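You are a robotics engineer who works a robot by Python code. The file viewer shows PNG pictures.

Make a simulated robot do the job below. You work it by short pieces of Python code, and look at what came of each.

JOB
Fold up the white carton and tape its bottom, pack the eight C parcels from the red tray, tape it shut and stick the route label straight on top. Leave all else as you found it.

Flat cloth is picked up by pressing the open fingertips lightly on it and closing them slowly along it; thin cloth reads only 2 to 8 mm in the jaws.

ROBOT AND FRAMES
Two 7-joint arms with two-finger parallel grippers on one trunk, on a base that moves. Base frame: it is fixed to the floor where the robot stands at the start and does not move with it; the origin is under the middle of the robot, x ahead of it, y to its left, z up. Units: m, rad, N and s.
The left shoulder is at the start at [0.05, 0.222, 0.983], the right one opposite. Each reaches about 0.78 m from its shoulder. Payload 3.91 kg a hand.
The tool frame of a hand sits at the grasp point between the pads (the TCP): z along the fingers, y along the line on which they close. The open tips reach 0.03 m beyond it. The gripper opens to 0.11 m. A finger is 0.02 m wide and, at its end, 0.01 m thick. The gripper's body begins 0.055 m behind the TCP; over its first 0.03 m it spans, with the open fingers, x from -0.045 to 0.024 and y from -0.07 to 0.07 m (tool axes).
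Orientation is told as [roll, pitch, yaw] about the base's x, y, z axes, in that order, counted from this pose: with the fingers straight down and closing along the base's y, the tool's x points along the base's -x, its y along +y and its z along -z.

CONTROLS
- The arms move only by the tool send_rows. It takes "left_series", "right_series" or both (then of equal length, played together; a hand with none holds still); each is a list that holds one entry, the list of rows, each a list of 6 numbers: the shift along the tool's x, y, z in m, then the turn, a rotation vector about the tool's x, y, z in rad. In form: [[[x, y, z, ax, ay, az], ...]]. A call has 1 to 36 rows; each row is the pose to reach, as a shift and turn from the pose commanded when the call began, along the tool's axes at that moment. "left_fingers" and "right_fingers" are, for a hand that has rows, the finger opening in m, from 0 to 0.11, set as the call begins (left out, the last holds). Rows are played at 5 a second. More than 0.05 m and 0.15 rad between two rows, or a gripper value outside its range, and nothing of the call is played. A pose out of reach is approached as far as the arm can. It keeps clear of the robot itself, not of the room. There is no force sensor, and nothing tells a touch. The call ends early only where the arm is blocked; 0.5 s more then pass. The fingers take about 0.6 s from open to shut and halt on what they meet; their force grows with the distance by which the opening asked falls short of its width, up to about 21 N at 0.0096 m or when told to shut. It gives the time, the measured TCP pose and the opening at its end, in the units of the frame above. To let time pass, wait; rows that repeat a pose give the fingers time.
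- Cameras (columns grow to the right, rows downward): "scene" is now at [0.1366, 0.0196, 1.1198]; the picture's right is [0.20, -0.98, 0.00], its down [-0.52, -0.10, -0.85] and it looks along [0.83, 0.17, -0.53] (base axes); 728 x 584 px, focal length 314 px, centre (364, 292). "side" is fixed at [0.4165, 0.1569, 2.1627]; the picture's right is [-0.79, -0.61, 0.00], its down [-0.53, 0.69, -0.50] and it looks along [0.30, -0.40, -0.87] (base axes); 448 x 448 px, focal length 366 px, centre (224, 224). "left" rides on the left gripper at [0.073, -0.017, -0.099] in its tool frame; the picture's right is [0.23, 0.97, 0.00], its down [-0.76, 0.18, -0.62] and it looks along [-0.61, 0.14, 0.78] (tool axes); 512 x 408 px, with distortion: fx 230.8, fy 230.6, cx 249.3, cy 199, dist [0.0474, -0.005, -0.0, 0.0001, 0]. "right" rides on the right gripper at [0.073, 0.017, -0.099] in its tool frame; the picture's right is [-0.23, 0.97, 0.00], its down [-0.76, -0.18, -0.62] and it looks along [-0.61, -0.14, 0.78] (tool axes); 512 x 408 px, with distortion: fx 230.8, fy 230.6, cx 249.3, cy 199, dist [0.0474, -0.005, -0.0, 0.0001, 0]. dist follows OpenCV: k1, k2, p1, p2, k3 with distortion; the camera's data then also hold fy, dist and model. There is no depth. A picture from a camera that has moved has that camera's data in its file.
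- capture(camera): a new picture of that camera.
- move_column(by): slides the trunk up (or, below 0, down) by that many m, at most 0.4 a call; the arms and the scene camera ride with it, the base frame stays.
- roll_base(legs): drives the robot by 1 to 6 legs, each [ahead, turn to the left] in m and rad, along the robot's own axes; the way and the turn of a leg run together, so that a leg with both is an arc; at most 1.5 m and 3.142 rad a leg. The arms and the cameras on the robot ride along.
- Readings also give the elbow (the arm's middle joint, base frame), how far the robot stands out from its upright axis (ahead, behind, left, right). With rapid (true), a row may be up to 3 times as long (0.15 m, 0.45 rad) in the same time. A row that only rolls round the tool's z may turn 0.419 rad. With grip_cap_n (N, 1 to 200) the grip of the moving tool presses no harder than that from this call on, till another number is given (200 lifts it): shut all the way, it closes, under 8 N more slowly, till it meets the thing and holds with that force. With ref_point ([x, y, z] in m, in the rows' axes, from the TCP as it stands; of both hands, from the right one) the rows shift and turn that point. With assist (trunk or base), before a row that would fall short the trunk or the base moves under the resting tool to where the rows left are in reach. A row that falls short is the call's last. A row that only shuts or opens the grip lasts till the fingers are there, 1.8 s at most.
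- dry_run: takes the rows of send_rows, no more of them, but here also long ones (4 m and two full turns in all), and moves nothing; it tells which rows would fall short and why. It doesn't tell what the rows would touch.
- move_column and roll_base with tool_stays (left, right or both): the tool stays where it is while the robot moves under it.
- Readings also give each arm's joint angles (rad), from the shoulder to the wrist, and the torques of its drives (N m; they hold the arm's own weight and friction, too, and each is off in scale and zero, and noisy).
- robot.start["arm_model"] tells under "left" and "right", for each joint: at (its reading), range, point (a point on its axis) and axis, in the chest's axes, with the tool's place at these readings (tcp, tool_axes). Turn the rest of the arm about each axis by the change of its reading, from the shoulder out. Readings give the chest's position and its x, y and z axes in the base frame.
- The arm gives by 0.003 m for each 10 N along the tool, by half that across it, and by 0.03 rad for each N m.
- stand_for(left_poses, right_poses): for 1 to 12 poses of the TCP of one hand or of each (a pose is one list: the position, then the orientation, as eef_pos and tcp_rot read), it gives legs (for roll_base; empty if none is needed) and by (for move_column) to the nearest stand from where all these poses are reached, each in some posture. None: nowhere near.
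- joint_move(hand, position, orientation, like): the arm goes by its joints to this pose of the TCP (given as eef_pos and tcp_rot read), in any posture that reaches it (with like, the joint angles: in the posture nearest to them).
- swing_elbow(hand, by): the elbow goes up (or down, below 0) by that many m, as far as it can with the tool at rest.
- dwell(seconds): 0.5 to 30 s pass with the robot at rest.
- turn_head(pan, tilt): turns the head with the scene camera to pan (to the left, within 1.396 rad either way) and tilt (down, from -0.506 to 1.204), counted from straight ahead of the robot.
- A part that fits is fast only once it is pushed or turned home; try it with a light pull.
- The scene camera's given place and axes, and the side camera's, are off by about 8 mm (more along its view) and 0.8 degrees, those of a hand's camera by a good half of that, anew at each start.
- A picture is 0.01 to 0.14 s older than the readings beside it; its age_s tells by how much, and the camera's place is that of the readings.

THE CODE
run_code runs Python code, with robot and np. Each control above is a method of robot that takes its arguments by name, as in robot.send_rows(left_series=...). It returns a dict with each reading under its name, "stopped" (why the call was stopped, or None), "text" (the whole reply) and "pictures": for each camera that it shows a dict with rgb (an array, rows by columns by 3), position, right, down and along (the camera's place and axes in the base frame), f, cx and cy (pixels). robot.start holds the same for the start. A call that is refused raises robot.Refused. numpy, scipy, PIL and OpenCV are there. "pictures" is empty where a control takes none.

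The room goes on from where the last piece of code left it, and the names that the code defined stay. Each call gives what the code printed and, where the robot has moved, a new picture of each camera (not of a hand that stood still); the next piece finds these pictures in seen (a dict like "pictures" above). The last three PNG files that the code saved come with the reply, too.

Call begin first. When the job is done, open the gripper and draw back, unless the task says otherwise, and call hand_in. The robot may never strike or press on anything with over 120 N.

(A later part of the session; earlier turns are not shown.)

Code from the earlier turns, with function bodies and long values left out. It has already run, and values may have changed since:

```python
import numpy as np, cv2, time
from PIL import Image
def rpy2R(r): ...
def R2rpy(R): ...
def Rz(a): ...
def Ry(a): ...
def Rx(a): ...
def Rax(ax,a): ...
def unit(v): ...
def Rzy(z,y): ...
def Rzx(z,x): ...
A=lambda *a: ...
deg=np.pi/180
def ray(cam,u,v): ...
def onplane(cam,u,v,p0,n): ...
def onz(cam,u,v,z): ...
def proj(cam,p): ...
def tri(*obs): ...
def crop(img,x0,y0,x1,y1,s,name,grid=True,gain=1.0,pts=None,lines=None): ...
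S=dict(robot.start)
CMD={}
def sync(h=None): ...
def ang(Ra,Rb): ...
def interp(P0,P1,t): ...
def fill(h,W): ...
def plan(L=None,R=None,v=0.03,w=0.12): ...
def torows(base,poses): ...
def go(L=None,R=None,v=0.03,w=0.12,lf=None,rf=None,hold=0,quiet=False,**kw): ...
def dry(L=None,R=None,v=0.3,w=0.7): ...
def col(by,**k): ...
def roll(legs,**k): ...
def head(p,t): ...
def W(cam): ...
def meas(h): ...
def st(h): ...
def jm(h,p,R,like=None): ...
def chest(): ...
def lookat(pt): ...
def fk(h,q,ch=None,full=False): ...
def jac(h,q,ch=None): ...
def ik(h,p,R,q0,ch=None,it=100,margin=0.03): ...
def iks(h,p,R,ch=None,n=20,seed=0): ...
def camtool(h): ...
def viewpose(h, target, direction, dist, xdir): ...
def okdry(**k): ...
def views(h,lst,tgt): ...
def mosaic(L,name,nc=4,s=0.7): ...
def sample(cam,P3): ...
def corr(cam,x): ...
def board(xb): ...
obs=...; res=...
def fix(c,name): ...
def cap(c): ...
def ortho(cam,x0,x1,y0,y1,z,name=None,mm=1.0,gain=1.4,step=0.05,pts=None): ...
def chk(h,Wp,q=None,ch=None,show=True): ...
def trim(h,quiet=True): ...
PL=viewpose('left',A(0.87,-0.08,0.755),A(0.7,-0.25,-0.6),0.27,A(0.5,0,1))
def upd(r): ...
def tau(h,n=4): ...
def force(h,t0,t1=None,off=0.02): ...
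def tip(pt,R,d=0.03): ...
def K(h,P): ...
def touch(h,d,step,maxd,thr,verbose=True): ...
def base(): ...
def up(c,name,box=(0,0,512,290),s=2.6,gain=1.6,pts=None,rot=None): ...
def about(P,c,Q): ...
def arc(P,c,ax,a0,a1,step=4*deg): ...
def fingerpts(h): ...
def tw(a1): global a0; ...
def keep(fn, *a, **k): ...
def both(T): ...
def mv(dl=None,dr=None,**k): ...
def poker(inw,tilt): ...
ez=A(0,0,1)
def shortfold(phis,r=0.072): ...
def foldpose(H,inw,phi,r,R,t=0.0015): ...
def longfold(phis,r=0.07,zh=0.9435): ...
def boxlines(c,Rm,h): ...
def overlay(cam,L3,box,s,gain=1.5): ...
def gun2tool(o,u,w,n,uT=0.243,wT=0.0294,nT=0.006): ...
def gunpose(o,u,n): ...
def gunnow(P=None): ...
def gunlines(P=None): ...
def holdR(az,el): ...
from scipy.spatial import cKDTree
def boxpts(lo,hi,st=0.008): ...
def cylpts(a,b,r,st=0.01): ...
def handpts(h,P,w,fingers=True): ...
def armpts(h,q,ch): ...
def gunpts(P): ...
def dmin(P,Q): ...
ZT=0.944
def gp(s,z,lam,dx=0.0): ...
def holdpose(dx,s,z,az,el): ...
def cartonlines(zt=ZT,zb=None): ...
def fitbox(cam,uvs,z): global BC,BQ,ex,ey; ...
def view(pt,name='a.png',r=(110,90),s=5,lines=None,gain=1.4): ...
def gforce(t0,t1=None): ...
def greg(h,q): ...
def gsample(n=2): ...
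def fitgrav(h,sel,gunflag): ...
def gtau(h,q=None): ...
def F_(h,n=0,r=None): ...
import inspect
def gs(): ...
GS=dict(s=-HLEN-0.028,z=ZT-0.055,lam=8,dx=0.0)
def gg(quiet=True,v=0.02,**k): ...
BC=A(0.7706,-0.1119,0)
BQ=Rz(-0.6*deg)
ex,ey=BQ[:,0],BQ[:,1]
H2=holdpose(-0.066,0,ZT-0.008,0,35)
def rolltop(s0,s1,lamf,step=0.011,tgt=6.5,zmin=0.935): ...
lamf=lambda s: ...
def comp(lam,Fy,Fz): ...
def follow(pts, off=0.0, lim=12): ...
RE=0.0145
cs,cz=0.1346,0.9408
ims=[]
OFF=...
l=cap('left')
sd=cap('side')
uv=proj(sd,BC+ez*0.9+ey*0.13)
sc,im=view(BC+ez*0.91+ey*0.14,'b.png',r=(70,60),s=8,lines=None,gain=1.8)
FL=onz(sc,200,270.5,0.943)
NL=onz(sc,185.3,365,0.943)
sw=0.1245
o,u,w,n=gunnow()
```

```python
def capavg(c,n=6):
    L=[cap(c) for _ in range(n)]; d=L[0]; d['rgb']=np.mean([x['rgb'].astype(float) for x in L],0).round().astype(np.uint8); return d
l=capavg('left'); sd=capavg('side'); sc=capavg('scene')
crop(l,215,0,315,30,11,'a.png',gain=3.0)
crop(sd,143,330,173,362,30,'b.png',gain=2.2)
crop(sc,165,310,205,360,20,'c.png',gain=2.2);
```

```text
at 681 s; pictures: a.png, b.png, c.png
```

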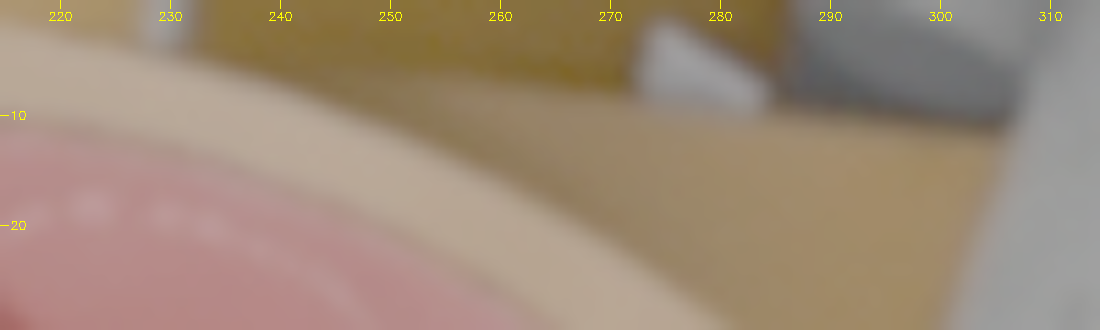

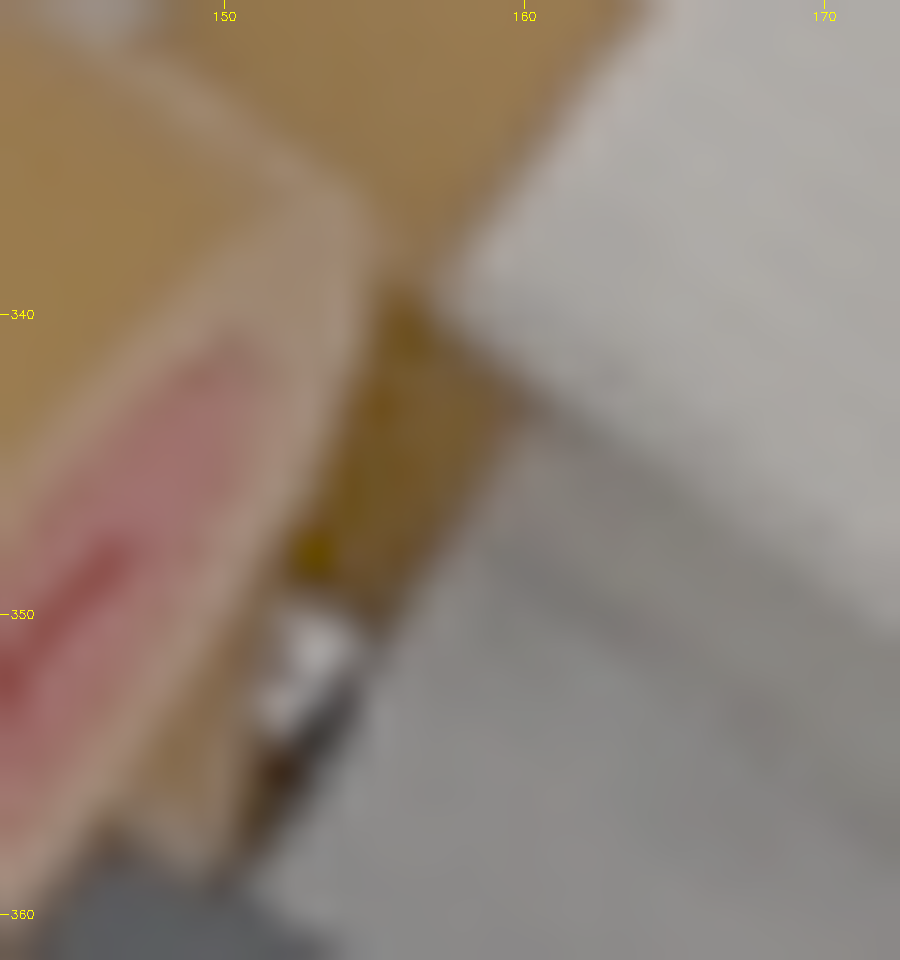

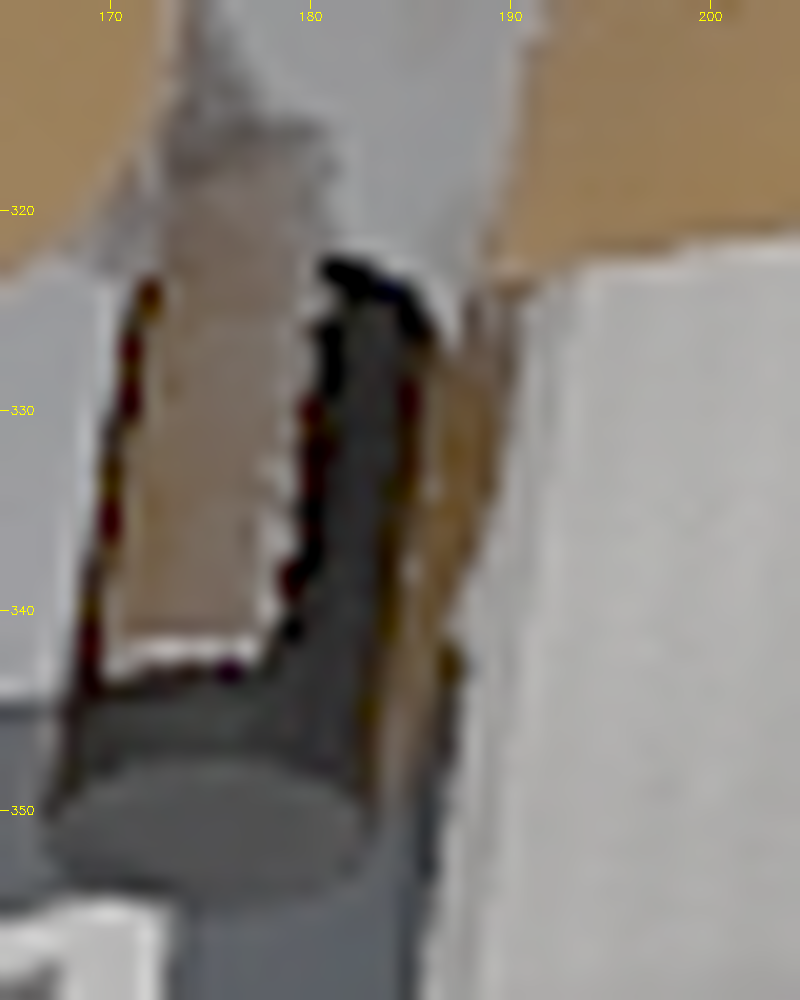

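```python
cur=l['tool']
def projP(P,p): return proj(l,cur[0]+cur[1]@(P[1].T@(p-P[0])))
for lam,s,z0,sw in ((55,0.149,0.880,0.132),(50,0.1494,0.8815,0.132),(45,0.1478,0.880,0.132),(40,0.149,0.881,0.131),(36,0.151,0.8836,0.129),(24,0.1585,0.887,0.124)):
    P=gp(s,z0,lam); print(lam,[projP(P,BC+ex*(-0.024)+ey*sw+ez*z).round(0) for z in (0.946,0.93,0.91,0.89,0.88)])
# tape edges on the top
for uv in ((193.5,300),(189,323.7),(250,291),(250,313)):
    p=onz(sc,*uv,0.946)-BC; print(uv,round(p@ex,4),round(p@ey,4))
```

```text
55 [array([233.,  -5.]), array([247.,  -4.]), array([263.,  -3.]), array([279.,  -3.]), array([286.,  -2.])]
50 [array([236.,  -3.]), array([249.,  -2.]), array([265.,  -2.]), array([279.,  -2.]), array([286.,  -2.])]
45 [array([238.,   1.]), array([250.,   1.]), array([265.,  -0.]), array([278.,  -1.]), array([285.,  -2.])]
40 [array([240.,   3.]), array([252.,   2.]), array([265.,  -0.]), array([277.,  -2.]), array([283.,  -3.])]
36 [array([241.,   3.]), array([252.,   1.]), array([264.,  -1.]), array([275.,  -4.]), array([281.,  -5.])]
24 [array([240.,   4.]), array([248.,   0.]), array([257.,  -4.]), array([265.,  -8.]), array([269., -10.])]
(193.5, 300) 0.0241 0.1241
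(189, 323.7) -0.023 0.126
(250, 291) 0.023 0.0351
(250, 313) -0.0234 0.0354
at 681 s; pictures: none, as the robot has not moved
```

```python
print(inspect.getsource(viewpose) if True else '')
qL=np.array(S['left_joint angles']); PL=meas('left')
obs=np.vstack([gunpts(PL),handpts('left',PL,0.022),armpts('left',qL,None),BC+boxpts(A(-0.095,-0.14,0.751),A(0.095,0.13,0.946),0.01)@BQ.T,boxpts(A(0.67,0.06,0.751),A(0.82,0.19,0.83),0.01)])
tree=cKDTree(obs)
tg=A(0.75,0.025,0.905); res=[]
q0=np.array(S['right_joint angles'])
for az in (-25,-15,-5):
  for el in (0,15,30):
    for dist in (0.2,0.25):
      for xa in (0,30,60,90):
        d=A(np.cos(el*deg)*np.cos(az*deg),np.cos(el*deg)*np.sin(az*deg),-np.sin(el*deg))
        P=viewpose('right',tg,d,dist,A(0,np.sin(xa*deg),np.cos(xa*deg)))
        q=q0.copy(); cur=CMD['right']; good=True
        for j in range(6):
            p,R=interp(cur,P,(j+1)/6); q,ok=ik('right',p,R,q,None)
        if ok:
            dm=tree.query(np.vstack([handpts('right',P,0.0),armpts('right',q,None)]))[0].min()
            res.append((az,el,dist,xa,round(dm,3),P[0].round(3),(P[0]-0.19*P[1][:,2]).round(3),q.round(2)))
for r_ in res: print(r_)
```

```text
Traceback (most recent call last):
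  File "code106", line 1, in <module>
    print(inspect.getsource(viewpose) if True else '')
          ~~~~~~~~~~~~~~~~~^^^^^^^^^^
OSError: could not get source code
at 681 s; pictures: none, as the robot has not moved
```

```python
qL=np.array(S['left_joint angles']); PL=meas('left')
obs=np.vstack([gunpts(PL),handpts('left',PL,0.022),armpts('left',qL,None),BC+boxpts(A(-0.095,-0.14,0.751),A(0.095,0.13,0.946),0.01)@BQ.T,boxpts(A(0.67,0.06,0.751),A(0.82,0.19,0.83),0.01)])
tree=cKDTree(obs)
tg=A(0.75,0.025,0.905); res=[]
q0=np.array(S['right_joint angles'])
for az in (-25,-15,-5):
  for el in (0,15,30):
    for dist in (0.2,0.25):
      for xa in (0,30,60,90):
        d=A(np.cos(el*deg)*np.cos(az*deg),np.cos(el*deg)*np.sin(az*deg),-np.sin(el*deg))
        P=viewpose('right',tg,d,dist,A(0,np.sin(xa*deg),np.cos(xa*deg)))
        q=q0.copy(); cur=CMD['right']; good=True
        for j in range(6):
            p,R=interp(cur,P,(j+1)/6); q,ok=ik('right',p,R,q,None)
        if ok:
            dm=tree.query(np.vstack([handpts('right',P,0.0),armpts('right',q,None)]))[0].min()
            res.append((az,el,dist,xa,round(dm,3),P[0].round(3),(P[0]-0.19*P[1][:,2]).round(3),q.round(2)))
for r_ in res: print(r_)
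```

```text
(-15, 0, 0.2, 90, np.float64(0.002), array([0.659, 0.009, 0.888]), array([ 0.47 , -0.001,  0.888]), array([ 0.5 , -0.33, -1.84,  1.01, -0.95, -1.6 , -2.82]))
(-15, 0, 0.25, 90, np.float64(0.035), array([0.611, 0.022, 0.888]), array([0.421, 0.012, 0.888]), array([ 0.38, -0.37, -1.84,  1.  , -1.06, -1.65, -2.86]))
(-15, 15, 0.2, 60, np.float64(0.002), array([0.657, 0.022, 0.895]), array([0.468, 0.018, 0.916]), array([ 0.44, -0.36, -1.7 ,  1.04, -0.97, -1.55, -2.42]))
(-15, 15, 0.2, 90, np.float64(0.001), array([0.658, 0.008, 0.913]), array([ 0.476, -0.003,  0.963]), array([ 0.66, -0.28, -1.82,  1.33, -0.57, -1.68, -2.97]))
(-15, 15, 0.25, 90, np.float64(0.033), array([0.612, 0.021, 0.926]), array([0.429, 0.009, 0.976]), array([ 0.65, -0.35, -1.9 ,  1.37, -0.55, -1.81, -2.97]))
(-15, 30, 0.2, 60, np.float64(0.002), array([0.658, 0.018, 0.921]), array([0.483, 0.009, 0.993]), array([ 0.51, -0.29, -1.59,  1.36, -0.67, -1.59, -2.69]))
(-15, 30, 0.2, 90, np.float64(0.002), array([0.664, 0.006, 0.937]), array([ 0.502, -0.011,  1.034]), array([ 0.88, -0.26, -1.78,  1.53, -0.11, -1.72, -2.97]))
(-15, 30, 0.25, 60, np.float64(0.03), array([0.616, 0.03 , 0.946]), array([0.441, 0.02 , 1.018]), array([ 0.47, -0.34, -1.64,  1.43, -0.7 , -1.71, -2.74]))
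(-15, 30, 0.25, 90, np.float64(0.024), array([0.622, 0.017, 0.962]), array([0.46 , 0.   , 1.059]), array([ 0.87, -0.33, -1.79,  1.6 , -0.1 , -1.86, -2.97]))
(-5, 0, 0.2, 60, np.float64(0.002), array([0.665, 0.007, 0.871]), array([ 0.48 , -0.028,  0.841]), array([ 0.43, -0.3 , -1.8 ,  0.87, -1.25, -1.46, -2.16]))
(-5, 0, 0.2, 90, np.float64(0.003), array([ 0.664, -0.006,  0.888]), array([ 0.479, -0.049,  0.888]), array([ 0.57, -0.16, -1.86,  1.24, -0.98, -1.48, -2.84]))
(-5, 0, 0.25, 60, np.float64(0.03), array([0.615, 0.012, 0.871]), array([ 0.431, -0.023,  0.841]), array([ 0.36, -0.3 , -1.85,  0.93, -1.28, -1.55, -2.21]))
(-5, 0, 0.25, 90, np.float64(0.032), array([ 0.614, -0.002,  0.888]), array([ 0.429, -0.045,  0.888]), array([ 0.49, -0.18, -1.92,  1.28, -1.02, -1.58, -2.88]))
(-5, 15, 0.2, 60, np.float64(0.001), array([0.659, 0.007, 0.894]), array([ 0.473, -0.029,  0.914]), array([ 0.48, -0.19, -1.72,  1.27, -0.98, -1.43, -2.44]))
(-5, 15, 0.2, 90, np.float64(0.003), array([ 0.662, -0.007,  0.911]), array([ 0.484, -0.05 ,  0.959]), array([ 0.69, -0.12, -1.82,  1.51, -0.62, -1.53, -2.97]))
(-5, 15, 0.25, 30, np.float64(0.036), array([0.61 , 0.032, 0.899]), array([0.421, 0.018, 0.897]), array([ 0.3 , -0.37, -1.71,  1.02, -1.23, -1.56, -1.88]))
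(-5, 15, 0.25, 60, np.float64(0.034), array([0.611, 0.011, 0.907]), array([ 0.425, -0.025,  0.927]), array([ 0.42, -0.2 , -1.78,  1.36, -1.01, -1.55, -2.5 ]))
(-5, 15, 0.25, 90, np.float64(0.03), array([ 0.614, -0.002,  0.924]), array([ 0.436, -0.046,  0.972]), array([ 0.69, -0.17, -1.92,  1.59, -0.6 , -1.7 , -2.97]))
(-5, 30, 0.2, 30, np.float64(0.002), array([0.657, 0.025, 0.911]), array([0.474, 0.008, 0.959]), array([ 0.39, -0.29, -1.55,  1.26, -0.92, -1.46, -2.13]))
(-5, 30, 0.2, 60, np.float64(0.001), array([0.66 , 0.005, 0.919]), array([ 0.487, -0.034,  0.988]), array([ 0.53, -0.14, -1.6 ,  1.53, -0.65, -1.46, -2.7 ]))
(-5, 30, 0.2, 90, np.float64(0.002), array([ 0.667, -0.007,  0.933]), array([ 0.507, -0.052,  1.026]), array([ 0.88, -0.11, -1.78,  1.67, -0.18, -1.57, -2.97]))
(-5, 30, 0.25, 30, np.float64(0.032), array([0.614, 0.029, 0.936]), array([0.431, 0.012, 0.984]), array([ 0.34, -0.3 , -1.61,  1.38, -0.95, -1.58, -2.2 ]))
(-5, 30, 0.25, 60, np.float64(0.029), array([0.617, 0.008, 0.944]), array([ 0.444, -0.03 ,  1.013]), array([ 0.49, -0.17, -1.65,  1.64, -0.69, -1.6 , -2.75]))
(-5, 30, 0.25, 90, np.float64(0.022), array([ 0.624, -0.004,  0.958]), array([ 0.464, -0.049,  1.051]), array([ 0.88, -0.17, -1.81,  1.78, -0.17, -1.74, -2.97]))
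at 681 s; pictures: none, as the robot has not moved
```

```python
az,el,dist,xa=-6,15,0.255,45
d=A(np.cos(el*deg)*np.cos(az*deg),np.cos(el*deg)*np.sin(az*deg),-np.sin(el*deg))
PV=viewpose('right',tg,d,dist,A(0,np.sin(xa*deg),np.cos(xa*deg)))
W1=(H2[0]+ez*0.035,H2[1]); W2=(A(0.625,-0.07,0.99),H2[1])
print(okdry(R=[W1,W2,PV]))
go(R=(H2[0]+ez*0.012,H2[1]),v=0.01,quiet=True)
go(R=[W1,W2,PV],v=0.025,w=0.1)
r=cap('right'); uv=proj(r,tg); print(uv)
crop(r,int(uv[0]-90),int(uv[1]-80),int(uv[0]+90),int(uv[1]+80),6,'a.png',gain=1.6);
```

```text
right hand would fall short: row 3, 4 (row 3: the arm would meet the robot's body; short by 0.013 m and 0.105 rad; no clear posture reaches the last pose from here; it does with the base -0.1 m ahead and 0.0 to the left and the trunk moved by -0.15; it does with the tool turned by [-0.07, 0.367, 0.367] rad about the base axes; with assist the robot looks for a place from which the rows are in reach)
False
!! off ['right']
time_s: 684.7
left_eef_pos: [0.7489, 0.2426, 1.107]
left_tcp_rot: [-0.636, -0.26, 0.267]
left_width: 0.0219
left_joint angles: [1.943, 1.377, -1.936, 1.696, 2.145, -1.082, 0.276]
left_joint torques: [10.62, -4.12, 8.0, -1.54, 1.07, 1.07, 0.03]
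left_elbow: [0.3981, 0.3849, 1.2564]
right_eef_pos: [0.6168, 0.0205, 0.9545]
right_tcp_rot: [0.707, 1.085, -2.294]
right_width: 0.08
right_joint angles: [0.499, -0.178, -1.658, 1.677, -0.724, -1.848, -2.021]
right_joint torques: [5.92, -7.15, 2.83, 4.39, -0.86, 0.08, -0.05]
right_elbow: [0.5128, -0.2681, 0.9825]
right hand out of reach, approached as far
R p=[ 0.6162 -0.0334  0.9545] z=[ 0.93 -0.01 -0.36] y=[ 0.11 -0.95  0.3 ] w=0.0800 err=[ 10.9 -56.9  51.4] 0.586 q=[ 0.5  -0.18 -1.66  1.68 -0.72 -1.85 -2.02] el=[ 0.49 -0.31  0.98]
[189.452  100.3142]
at 685 s; pictures: scene, right, side, a.png
```

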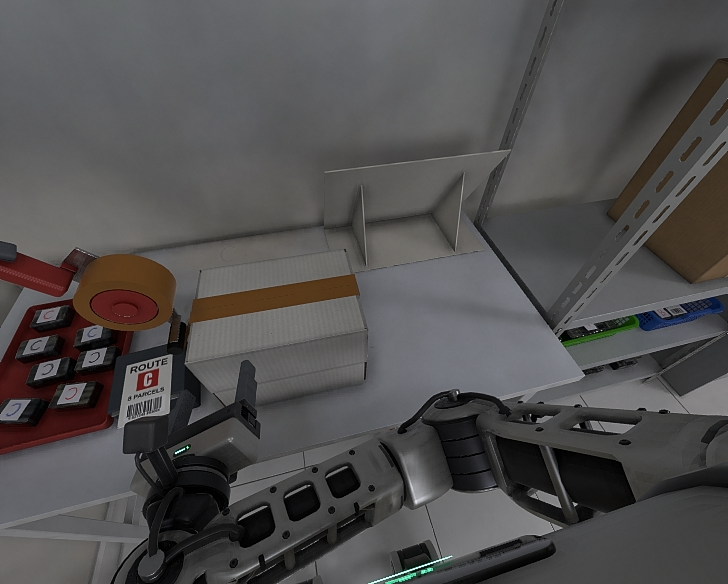

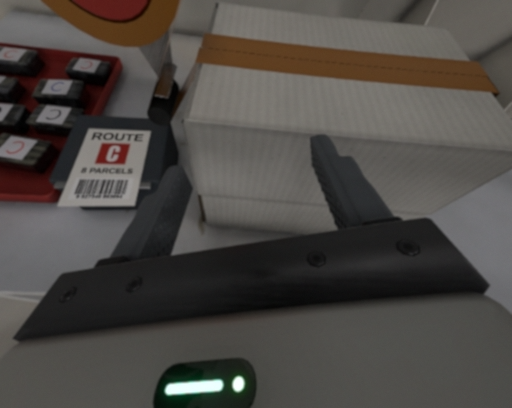

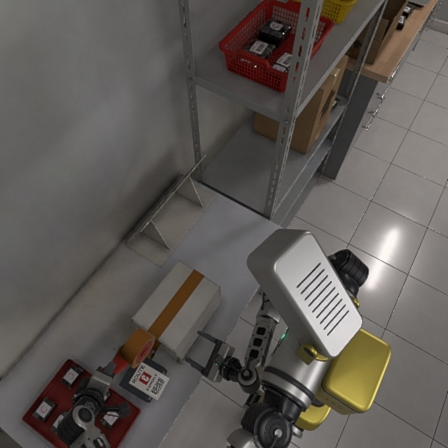

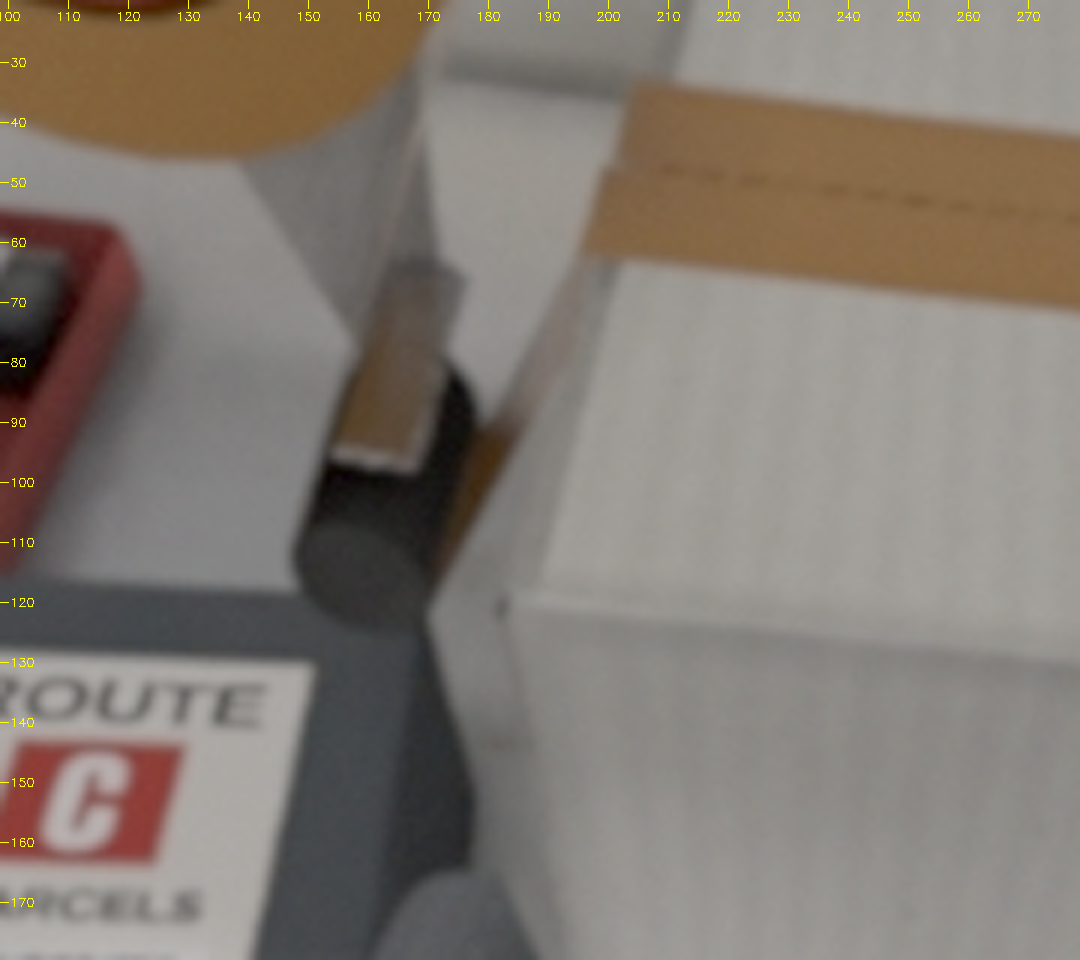

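```python
sync('right') if 'h' in inspect.signature(sync).parameters else sync()
tg2=BC+ey*(-0.14)+ez*0.90
best=None
for az,el,xa in ((55,20,0),(50,25,0),(45,20,0),(60,15,0)):
    d=A(np.cos(el*deg)*np.cos(az*deg),np.cos(el*deg)*np.sin(az*deg),-np.sin(el*deg))
    PV=viewpose('right',tg2,d,0.24,A(0,0,1))
    Wm=(A(0.60,-0.22,0.99),H2[1])
    if okdry(R=[W2,Wm,PV]): best=PV; break
print(best)
if best is not None:
    go(R=[W2,Wm,best],v=0.03,w=0.1)
    r=cap('right'); uv=proj(r,tg2); print(uv)
    crop(r,int(uv[0]-130),int(uv[1]-110),int(uv[0]+130),int(uv[1]+110),4,'a.png',gain=1.6);
```

```text
(array([ 0.6811, -0.3479,  0.9057]), array([[ 0.02  ,  0.8192,  0.5732],
       [ 0.0286, -0.5736,  0.8187],
       [ 0.9994,  0.    , -0.0349]]))
R p=[ 0.678  -0.3472  0.9059] z=[ 0.57  0.82 -0.03] y=[ 0.82 -0.57 -0.  ] w=0.0800 err=[-3.1  0.7  0.2] 0.004 q=[ 0.46  1.15 -1.4   1.75 -2.49 -0.69  0.17] el=[ 0.42 -0.65  1.11]
[267.3347 107.6562]
at 690 s; pictures: scene, right, side, a.png
```

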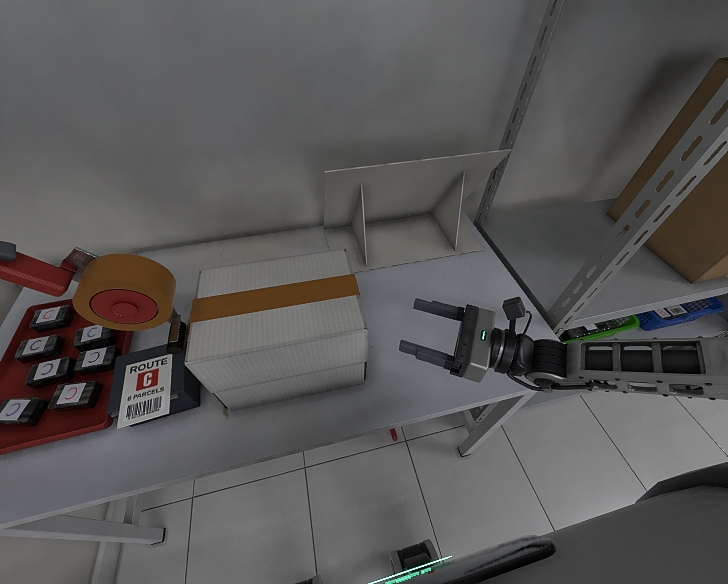

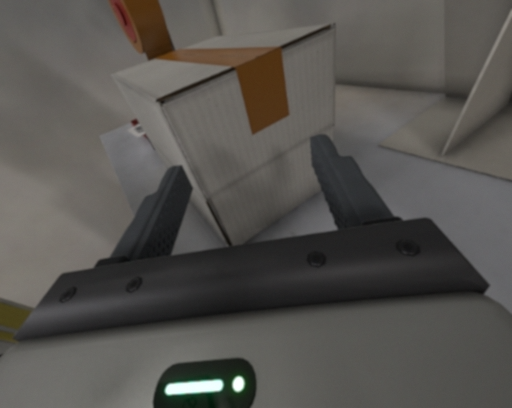

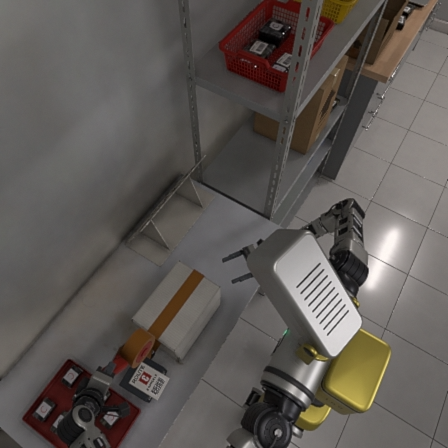

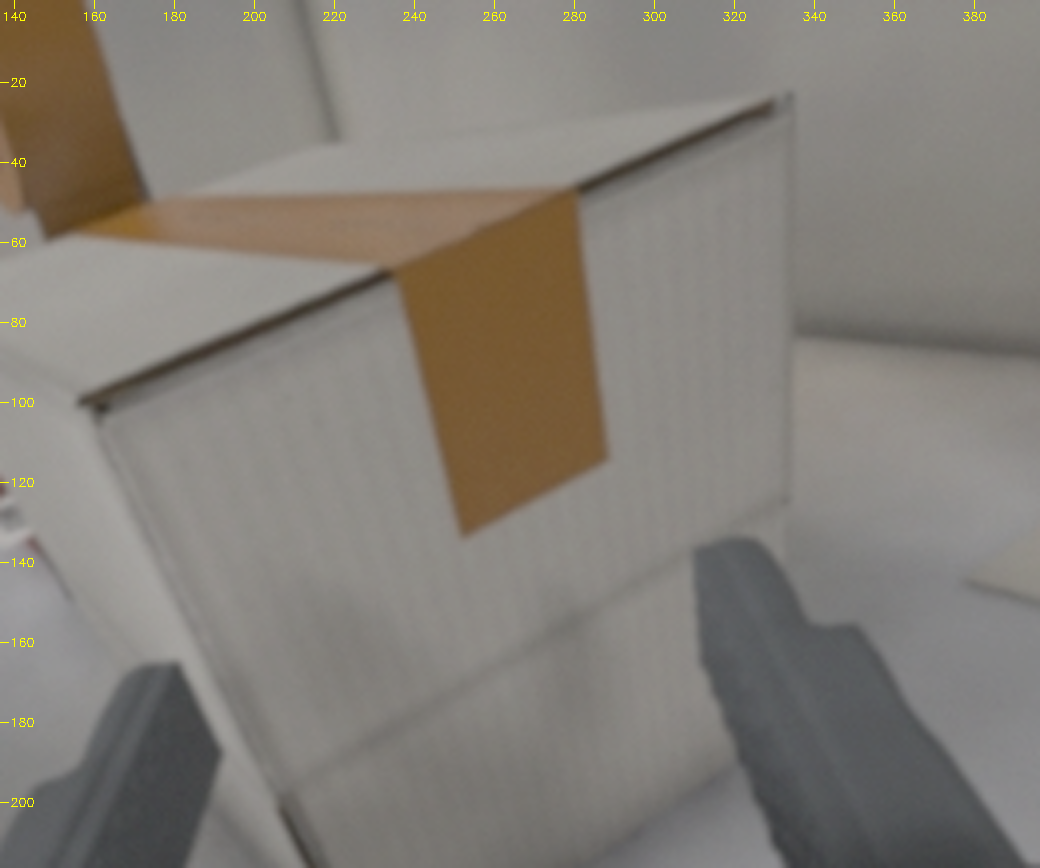

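```python
sc=capavg('scene',4)
ims=[crop(sc,int(u_-10),int(v_-10),int(u_+10),int(v_+10),22,None,gain=1.6) for u_,v_ in ((186,365),(368,328),(200,270),(345,249))]
Image.fromarray(np.vstack([np.hstack(ims[2:]),np.hstack(ims[:2])])).save('a.png')
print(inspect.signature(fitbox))
```

```text
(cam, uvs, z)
at 690 s; pictures: a.png
```

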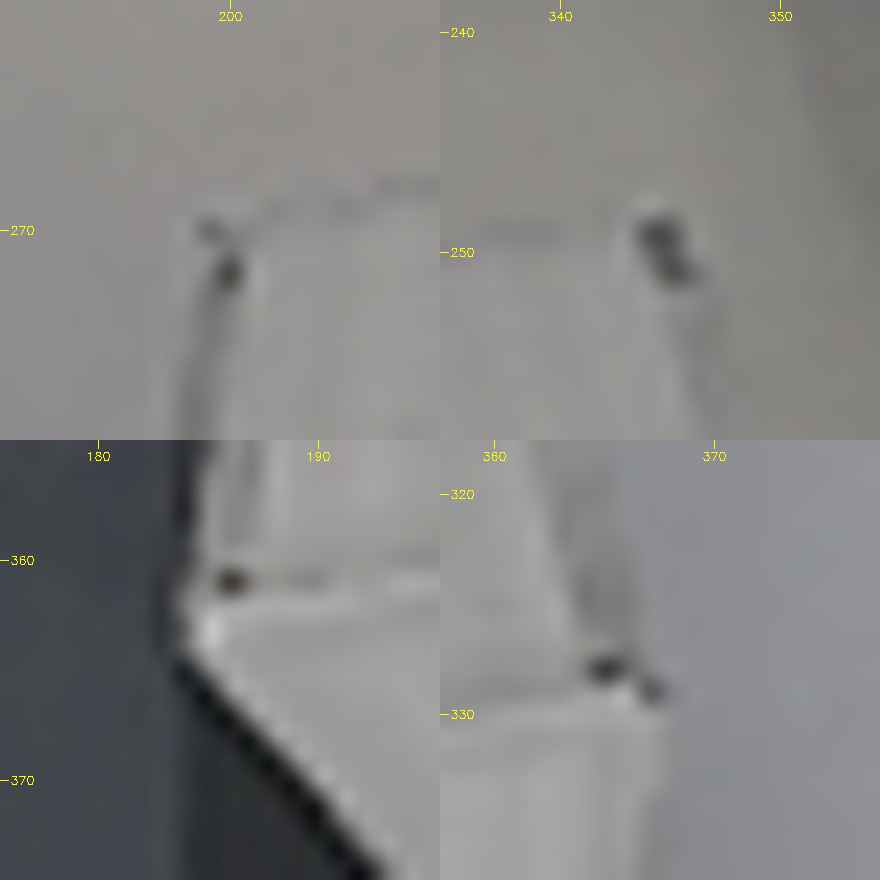

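```python
fitbox(sc,[(183.6,364.2),(368.2,330.2),(198.2,269.3),(345.8,248.5)],0.943); print(BC,np.degrees(np.arctan2(ex[1],ex[0])))
print(gs()); g_=gs(); GS.update(s=g_[1],dx=g_[0])
H2=holdpose(-0.066,0.005,ZT-0.008,0,35)
path=[(A(0.60,-0.24,0.99),H2[1]),(H2[0]+ez*0.04,H2[1]),(H2[0]+ez*0.012,H2[1])]
if okdry(R=path):
    go(R=path,v=0.03,w=0.1,quiet=True)
    for dz in (0.006,0.002,-0.002,-0.004,-0.006,-0.008):
        go(R=(H2[0]+ez*dz,H2[1]),v=0.01,quiet=True); F=F_('right',2); print(dz,F)
        if F[2]<-19: break
print(st('right'))
```

```text
[[ 0.6798  0.0145  0.943 ]
 [ 0.6729 -0.2487  0.943 ]
 [ 0.8671  0.0102  0.943 ]
 [ 0.8591 -0.2536  0.943 ]]
[ 0.7697 -0.1194  0.    ] -1.6307788868401103 0.26356092650902035 [ 0.1867 -0.0046 -0.    ]
[ 0.7697 -0.1194  0.    ] -1.63077888684011
[-0.0029  0.1812  0.8889]
right hand would fall short: row 2 (row 2: joint 4 at its end (1 is at the shoulder); short by 0.033 m and 0.227 rad; another posture of the arm reaches the last pose; with assist the robot looks for a place from which the rows are in reach)
R p=[ 0.678  -0.3472  0.9059] z=[ 0.57  0.82 -0.03] y=[ 0.82 -0.57 -0.  ] w=0.0800 err=[-3.1  0.7  0.2] 0.004 q=[ 0.46  1.15 -1.4   1.75 -2.49 -0.69  0.17] el=[ 0.42 -0.65  1.11]
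at 690 s; pictures: scene, side
```

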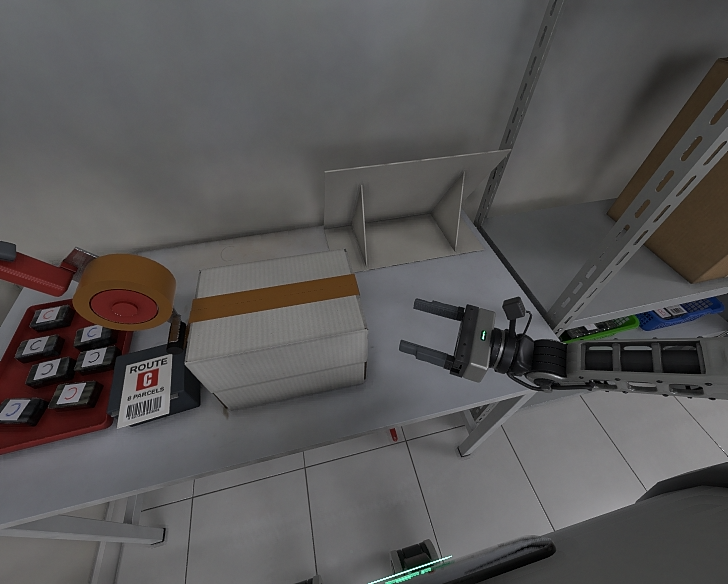

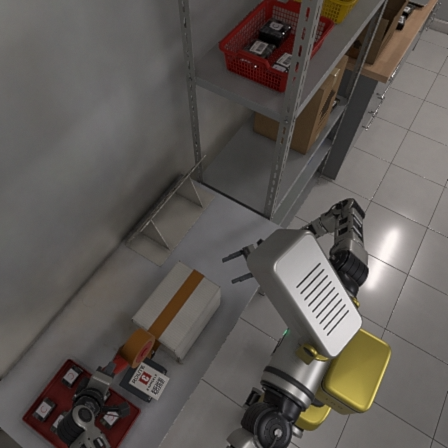

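```python
def vpose(corner,sgn,w=0.05,side=-1,el=45):
    z=-side*ey*np.cos(el*deg)-ez*np.sin(el*deg); R=Rzx(z,ex*sgn)
    return (corner-z*(0.03-w/2),R)
corner=BC-ey*0.1325+ez*0.946
for sgn in (-1,1):
    PVb=vpose(corner,sgn); pre=(PVb[0]-PVb[1][:,2]*0.05,PVb[1])
    print(sgn,okdry(R=[(A(0.70,-0.36,0.97),CMD['right'][1]),pre,PVb])); chk('right',[(A(0.70,-0.36,0.97),CMD['right'][1]),pre,PVb])
```

```text
right hand would fall short: row 4, 5 (row 4: joint 3, 5 at its end (1 is at the shoulder); short by 0.021 m and 0.471 rad; another posture of the arm reaches the last pose; with assist the robot looks for a place from which the rows are in reach)
-1 False
True [ 0.7  -0.36  0.97] [ 0.57  1.27 -1.37  1.89 -2.5  -0.6   0.29] [ 0.41 -0.66  1.15]
False [ 0.765 -0.291  0.985] [ 1.84  0.62 -2.54  1.65 -2.83 -0.49 -0.57] [ 0.6  -0.55  1.29]
False [ 0.766 -0.255  0.95 ] [ 1.79  0.52 -2.54  1.61 -2.83 -0.45 -0.54] [ 0.61 -0.52  1.28]
right hand would fall short: row 4, 5 (row 4: joint 3, 5 at its end (1 is at the shoulder); short by 0.027 m and 0.454 rad; another posture of the arm reaches the last pose; with assist the robot looks for a place from which the rows are in reach)
1 False
True [ 0.7  -0.36  0.97] [ 0.57  1.27 -1.37  1.89 -2.5  -0.6   0.29] [ 0.41 -0.66  1.15]
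False [ 0.765 -0.291  0.985] [ 1.84  0.62 -2.54  1.65 -2.83 -0.49  2.57] [ 0.6  -0.55  1.29]
False [ 0.766 -0.255  0.95 ] [ 1.79  0.52 -2.54  1.61 -2.83 -0.44  2.6 ] [ 0.61 -0.52  1.28]
at 690 s; pictures: scene, side
```

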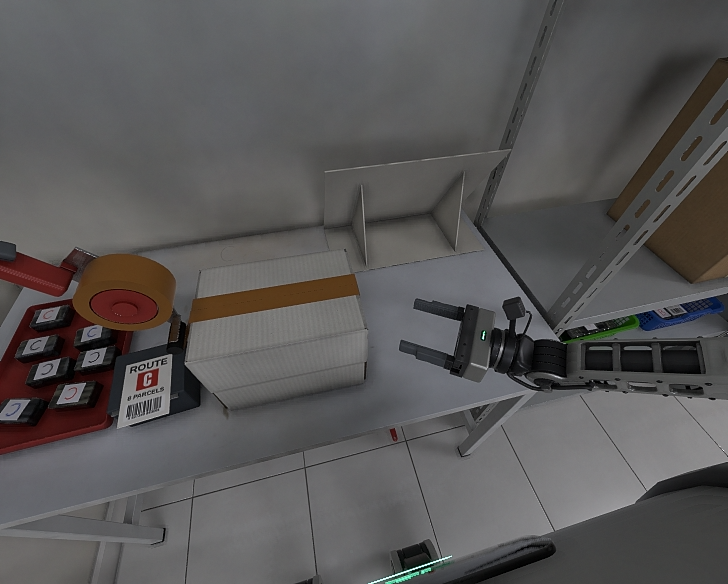

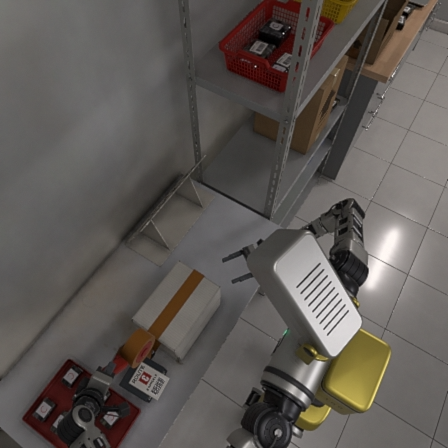

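```python
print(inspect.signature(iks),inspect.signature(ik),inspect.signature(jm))
def envpts(zt=0.946,box=True):
    L=[boxpts(A(0.965,-0.66,0.751),A(1.16,-0.24,1.015),0.015),cylpts([0.69,-0.70,0.5],[0.69,-0.70,1.7],0.025,0.02),boxpts(A(0.70,-0.72,0.75),A(1.1,-0.70,1.5),0.02),boxpts(A(0.585,-0.686,0.75),A(1.185,0.512,0.751),0.015),boxpts(A(0.67,0.06,0.751),A(0.82,0.19,0.83),0.01)]
    if box: L.append(BC+boxpts(A(-0.094,-0.133,0.751),A(0.094,0.133,zt),0.01)@BQ.T)
    return np.vstack(L)
def jclear(h,q0,q1,obs,w=0.05,gun=False,n=12):
    t=cKDTree(obs); out=[]
    for a in np.linspace(0,1,n):
        q=q0+(q1-q0)*a; P=fk(h,q,None)[:2]; pts=[handpts(h,P,w),armpts(h,q,None)]
        if gun: pts.append(gunpts(P))
        out.append(round(float(t.query(np.vstack(pts))[0].min()),3))
    return out
PVb=vpose(corner,1); pre=(PVb[0]-PVb[1][:,2]*0.05,PVb[1]); pre2=(A(0.74,-0.35,1.02),PVb[1])
q0=np.array(S['right_joint angles'])
for seed in ([1.3,0.9,-2.0,1.7,0.0,0.5,-0.5],[1.0,1.0,-1.7,1.8,0.3,0.6,-1.0]):
    q1,ok=ik('right',*pre2,np.array(seed),None); print(ok,q1.round(2),fk('right',q1,None,True)[2][3].round(2),jclear('right',q0,q1,envpts()))
    chk('right',[pre,PVb],q=q1)
```

```text
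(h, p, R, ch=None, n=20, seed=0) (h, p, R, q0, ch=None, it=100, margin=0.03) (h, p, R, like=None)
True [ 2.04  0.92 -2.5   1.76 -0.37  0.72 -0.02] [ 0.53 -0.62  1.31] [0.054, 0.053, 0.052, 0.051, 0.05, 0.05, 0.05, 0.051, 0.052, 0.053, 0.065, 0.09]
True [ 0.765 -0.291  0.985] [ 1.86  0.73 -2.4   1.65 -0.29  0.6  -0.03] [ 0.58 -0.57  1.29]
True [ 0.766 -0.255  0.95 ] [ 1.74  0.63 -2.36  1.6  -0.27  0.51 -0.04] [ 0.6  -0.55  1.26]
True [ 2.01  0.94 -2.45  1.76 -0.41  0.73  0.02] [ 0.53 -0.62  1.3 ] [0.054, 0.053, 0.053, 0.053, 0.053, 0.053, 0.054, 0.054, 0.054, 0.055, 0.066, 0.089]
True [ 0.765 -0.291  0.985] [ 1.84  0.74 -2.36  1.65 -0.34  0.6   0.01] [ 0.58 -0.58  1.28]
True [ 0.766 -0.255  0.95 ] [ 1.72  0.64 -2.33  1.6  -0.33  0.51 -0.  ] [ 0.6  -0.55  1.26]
at 690 s; pictures: none, as the robot has not moved
```

```python
go(R=(A(0.69,-0.36,0.96),CMD['right'][1]),rf=0.05,quiet=True)
q0=np.array(S['right_joint angles']); q1,ok=ik('right',*pre2,A(1.3,1.1,-1.9,1.8,-0.6,0.6,0.2),None); print(q1.round(2),jclear('right',q0,q1,envpts()))
jm('right',*pre2,like=q1); print(st('right'))
Pn=(PVb[0]+ez*0.005-ey*0.005,PVb[1])
if okdry(R=[pre,Pn]):
    go(R=[pre,Pn],v=0.015,quiet=True); print(F_('right',2))
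    for k in range(8):
        go(R=(CMD['right'][0]-ez*0.002,None),v=0.01,quiet=True); F=F_('right',2); print(CMD['right'][0],F)
        if F[2]<-9: break
    for k in range(8):
        if F[1]>0.8: break
        go(R=(CMD['right'][0]+ey*0.0015,None),v=0.01,quiet=True); F=F_('right',2); print(CMD['right'][0],F)
print(st('right'))
sc,im=view(BC+ez*0.93,'b.png',r=(135,95),s=4,lines=cartonlines(0.943),gain=1.5)
```

```text
[ 1.64  1.08 -1.93  1.76 -0.81  0.87  0.3 ] [0.066, 0.072, 0.078, 0.083, 0.086, 0.086, 0.084, 0.08, 0.074, 0.071, 0.076, 0.085]
R p=[ 0.7402 -0.3488  1.021 ] z=[ 0.02  0.71 -0.71] y=[-0.02 -0.71 -0.71] w=0.0501 err=[0.2 1.2 1. ] 0.004 q=[ 1.6   1.09 -1.87  1.76 -0.83  0.89  0.31] el=[ 0.51 -0.64  1.23]
R p=[ 0.7402 -0.3488  1.021 ] z=[ 0.02  0.71 -0.71] y=[-0.02 -0.71 -0.71] w=0.0501 err=[0.2 1.2 1. ] 0.004 q=[ 1.6   1.09 -1.87  1.76 -0.83  0.89  0.31] el=[ 0.51 -0.64  1.23]
[-0.1  0.5 -0.1]
[ 0.7657 -0.2604  0.9525] [-0.2 -0.1  0.3]
[ 0.7657 -0.2604  0.9505] [-0.2 -0.3  0.5]
[ 0.7657 -0.2604  0.9485] [-0.2  0.1  0.3]
[ 0.7657 -0.2604  0.9465] [-0.1  0.2 -2.2]
[ 0.7657 -0.2604  0.9445] [ 0.4  1.8 -4.4]
[ 0.7657 -0.2604  0.9425] [-0.2 -0.4 -6.9]
[ 0.7657 -0.2604  0.9405] [ -0.2  -0.5 -10. ]
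[ 0.7657 -0.2589  0.9405] [-0.2  0.1 -9.5]
[ 0.7658 -0.2574  0.9405] [-0.1  0.1 -9.1]
[ 0.7658 -0.2559  0.9405] [ 0.1  1.1 -9.3]
R p=[ 0.7671 -0.2568  0.9461] z=[ 0.03  0.72 -0.7 ] y=[-0.01 -0.7  -0.72] w=0.0515 err=[ 1.3 -0.9  5.6] 0.016 q=[ 1.42  0.77 -1.87  1.59 -0.88  0.66  0.35] el=[ 0.57 -0.58  1.19]
at 711 s; pictures: scene, right, side, b.png
```

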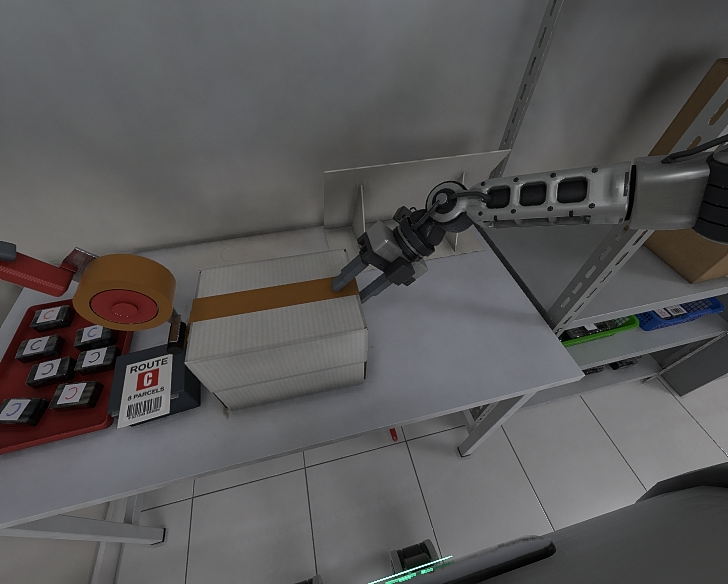

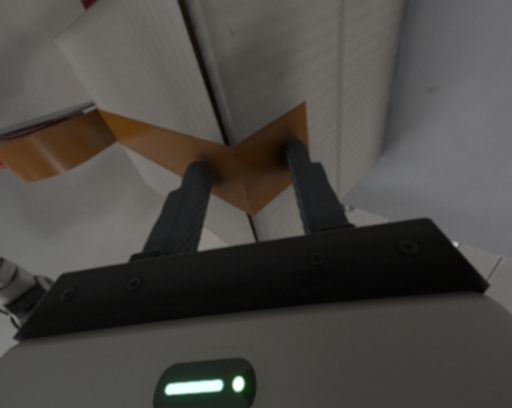

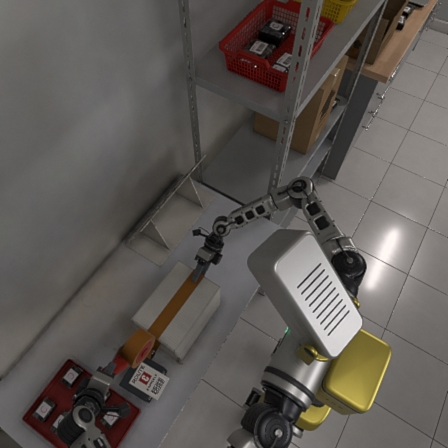

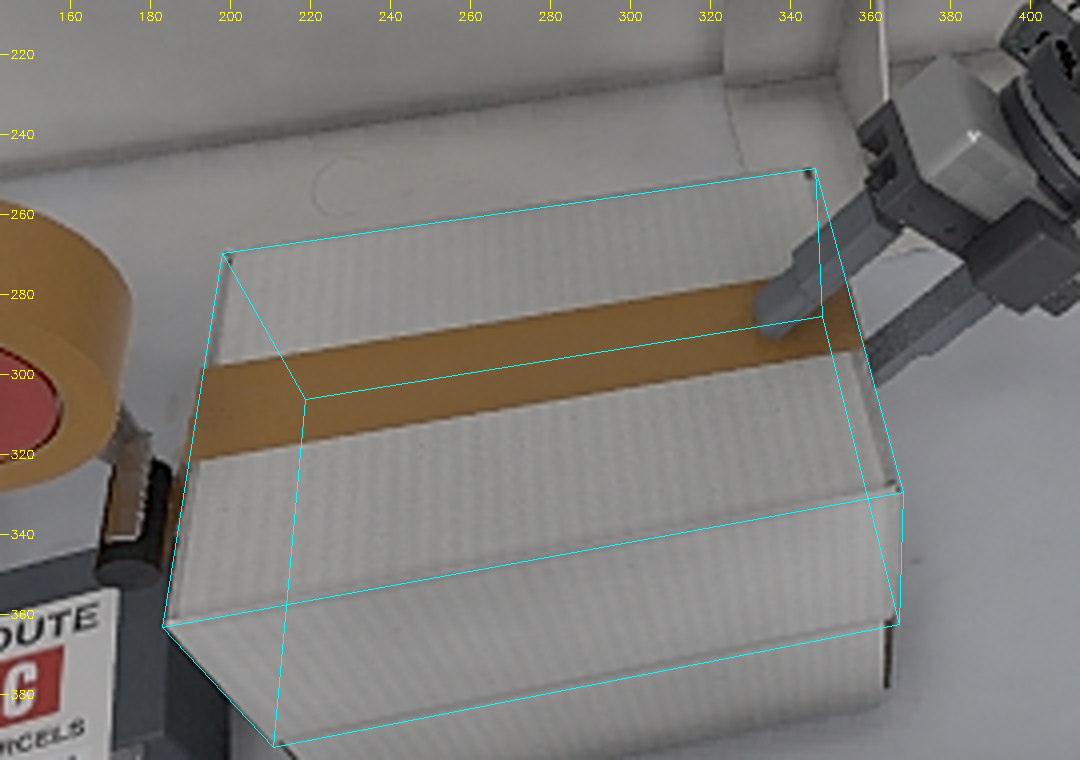

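```python
gg(lam=55,s=0.17,z=0.905,dx=0.0); gg(s=0.156,z=0.930); print(gs(),F_('left',2))
cs=0.1346; ims=[]
def lview(): 
    l=cap('left'); return up(l,None,box=(215,0,335,36),s=7,gain=2.2)
ims.append(lview())
OFF=follow([(cs+RE,0.930,90,f,55) for f in (2,4,6,7,7)],off=0.001,lim=14); ims.append(lview())
for z in (0.923,0.916,0.909,0.902):
    OFF=follow([(cs+RE,z,90,7,55)],off=OFF,lim=14); ims.append(lview())
Image.fromarray(np.vstack(ims)).save('a.png')
```

```text
[0.001  0.1572 0.9311] [ 0.  -0.2 -0.1]
0.1491 0.93 90 off 0.001 [0.0027 0.1493 0.9323] [ 0.1 -0.2 -0.2] 0.2 [-0.1  0.8 -9.1] True
0.1491 0.93 90 off 0.0001 [0.0013 0.1483 0.9315] [-0.1 -2.2  0.8] 2.2 [  0.5   2.3 -10. ] True
0.1491 0.93 90 off -0.0009 [0.0025 0.149  0.9301] [ 0.4 -4.4 -0.2] 4.4 [ 0.5  2.2 -9.8] True
0.1491 0.93 90 off -0.0017 [0.0017 0.1488 0.9306] [-0.  -5.   0.1] 5.0 [ 0.4  2.3 -9.7] True
0.1491 0.93 90 off -0.0027 [0.0018 0.1474 0.9303] [ 0.2 -5.8 -0.1] 5.8 [ 0.4  2.5 -9.6] True
0.1491 0.923 90 off -0.0033 [0.0021 0.1482 0.924 ] [-0.  -6.7 -0.9] 6.7 [ 0.3  2.4 -9.6] True
0.1491 0.916 90 off -0.0035 [0.0023 0.1473 0.9161] [ 0.1 -6.4 -0.6] 6.4 [ 0.4  2.6 -9.6] True
0.1491 0.909 90 off -0.0038 [0.0026 0.1476 0.9092] [-0.1 -6.2 -0.4] 6.2 [ 0.3  2.7 -9.7] True
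0.1491 0.902 90 off -0.0042 [0.0024 0.1477 0.9031] [-0.  -6.5 -0.6] 6.5 [ 0.4  2.6 -9.6] True
at 724 s; pictures: scene, left, side, a.png
```

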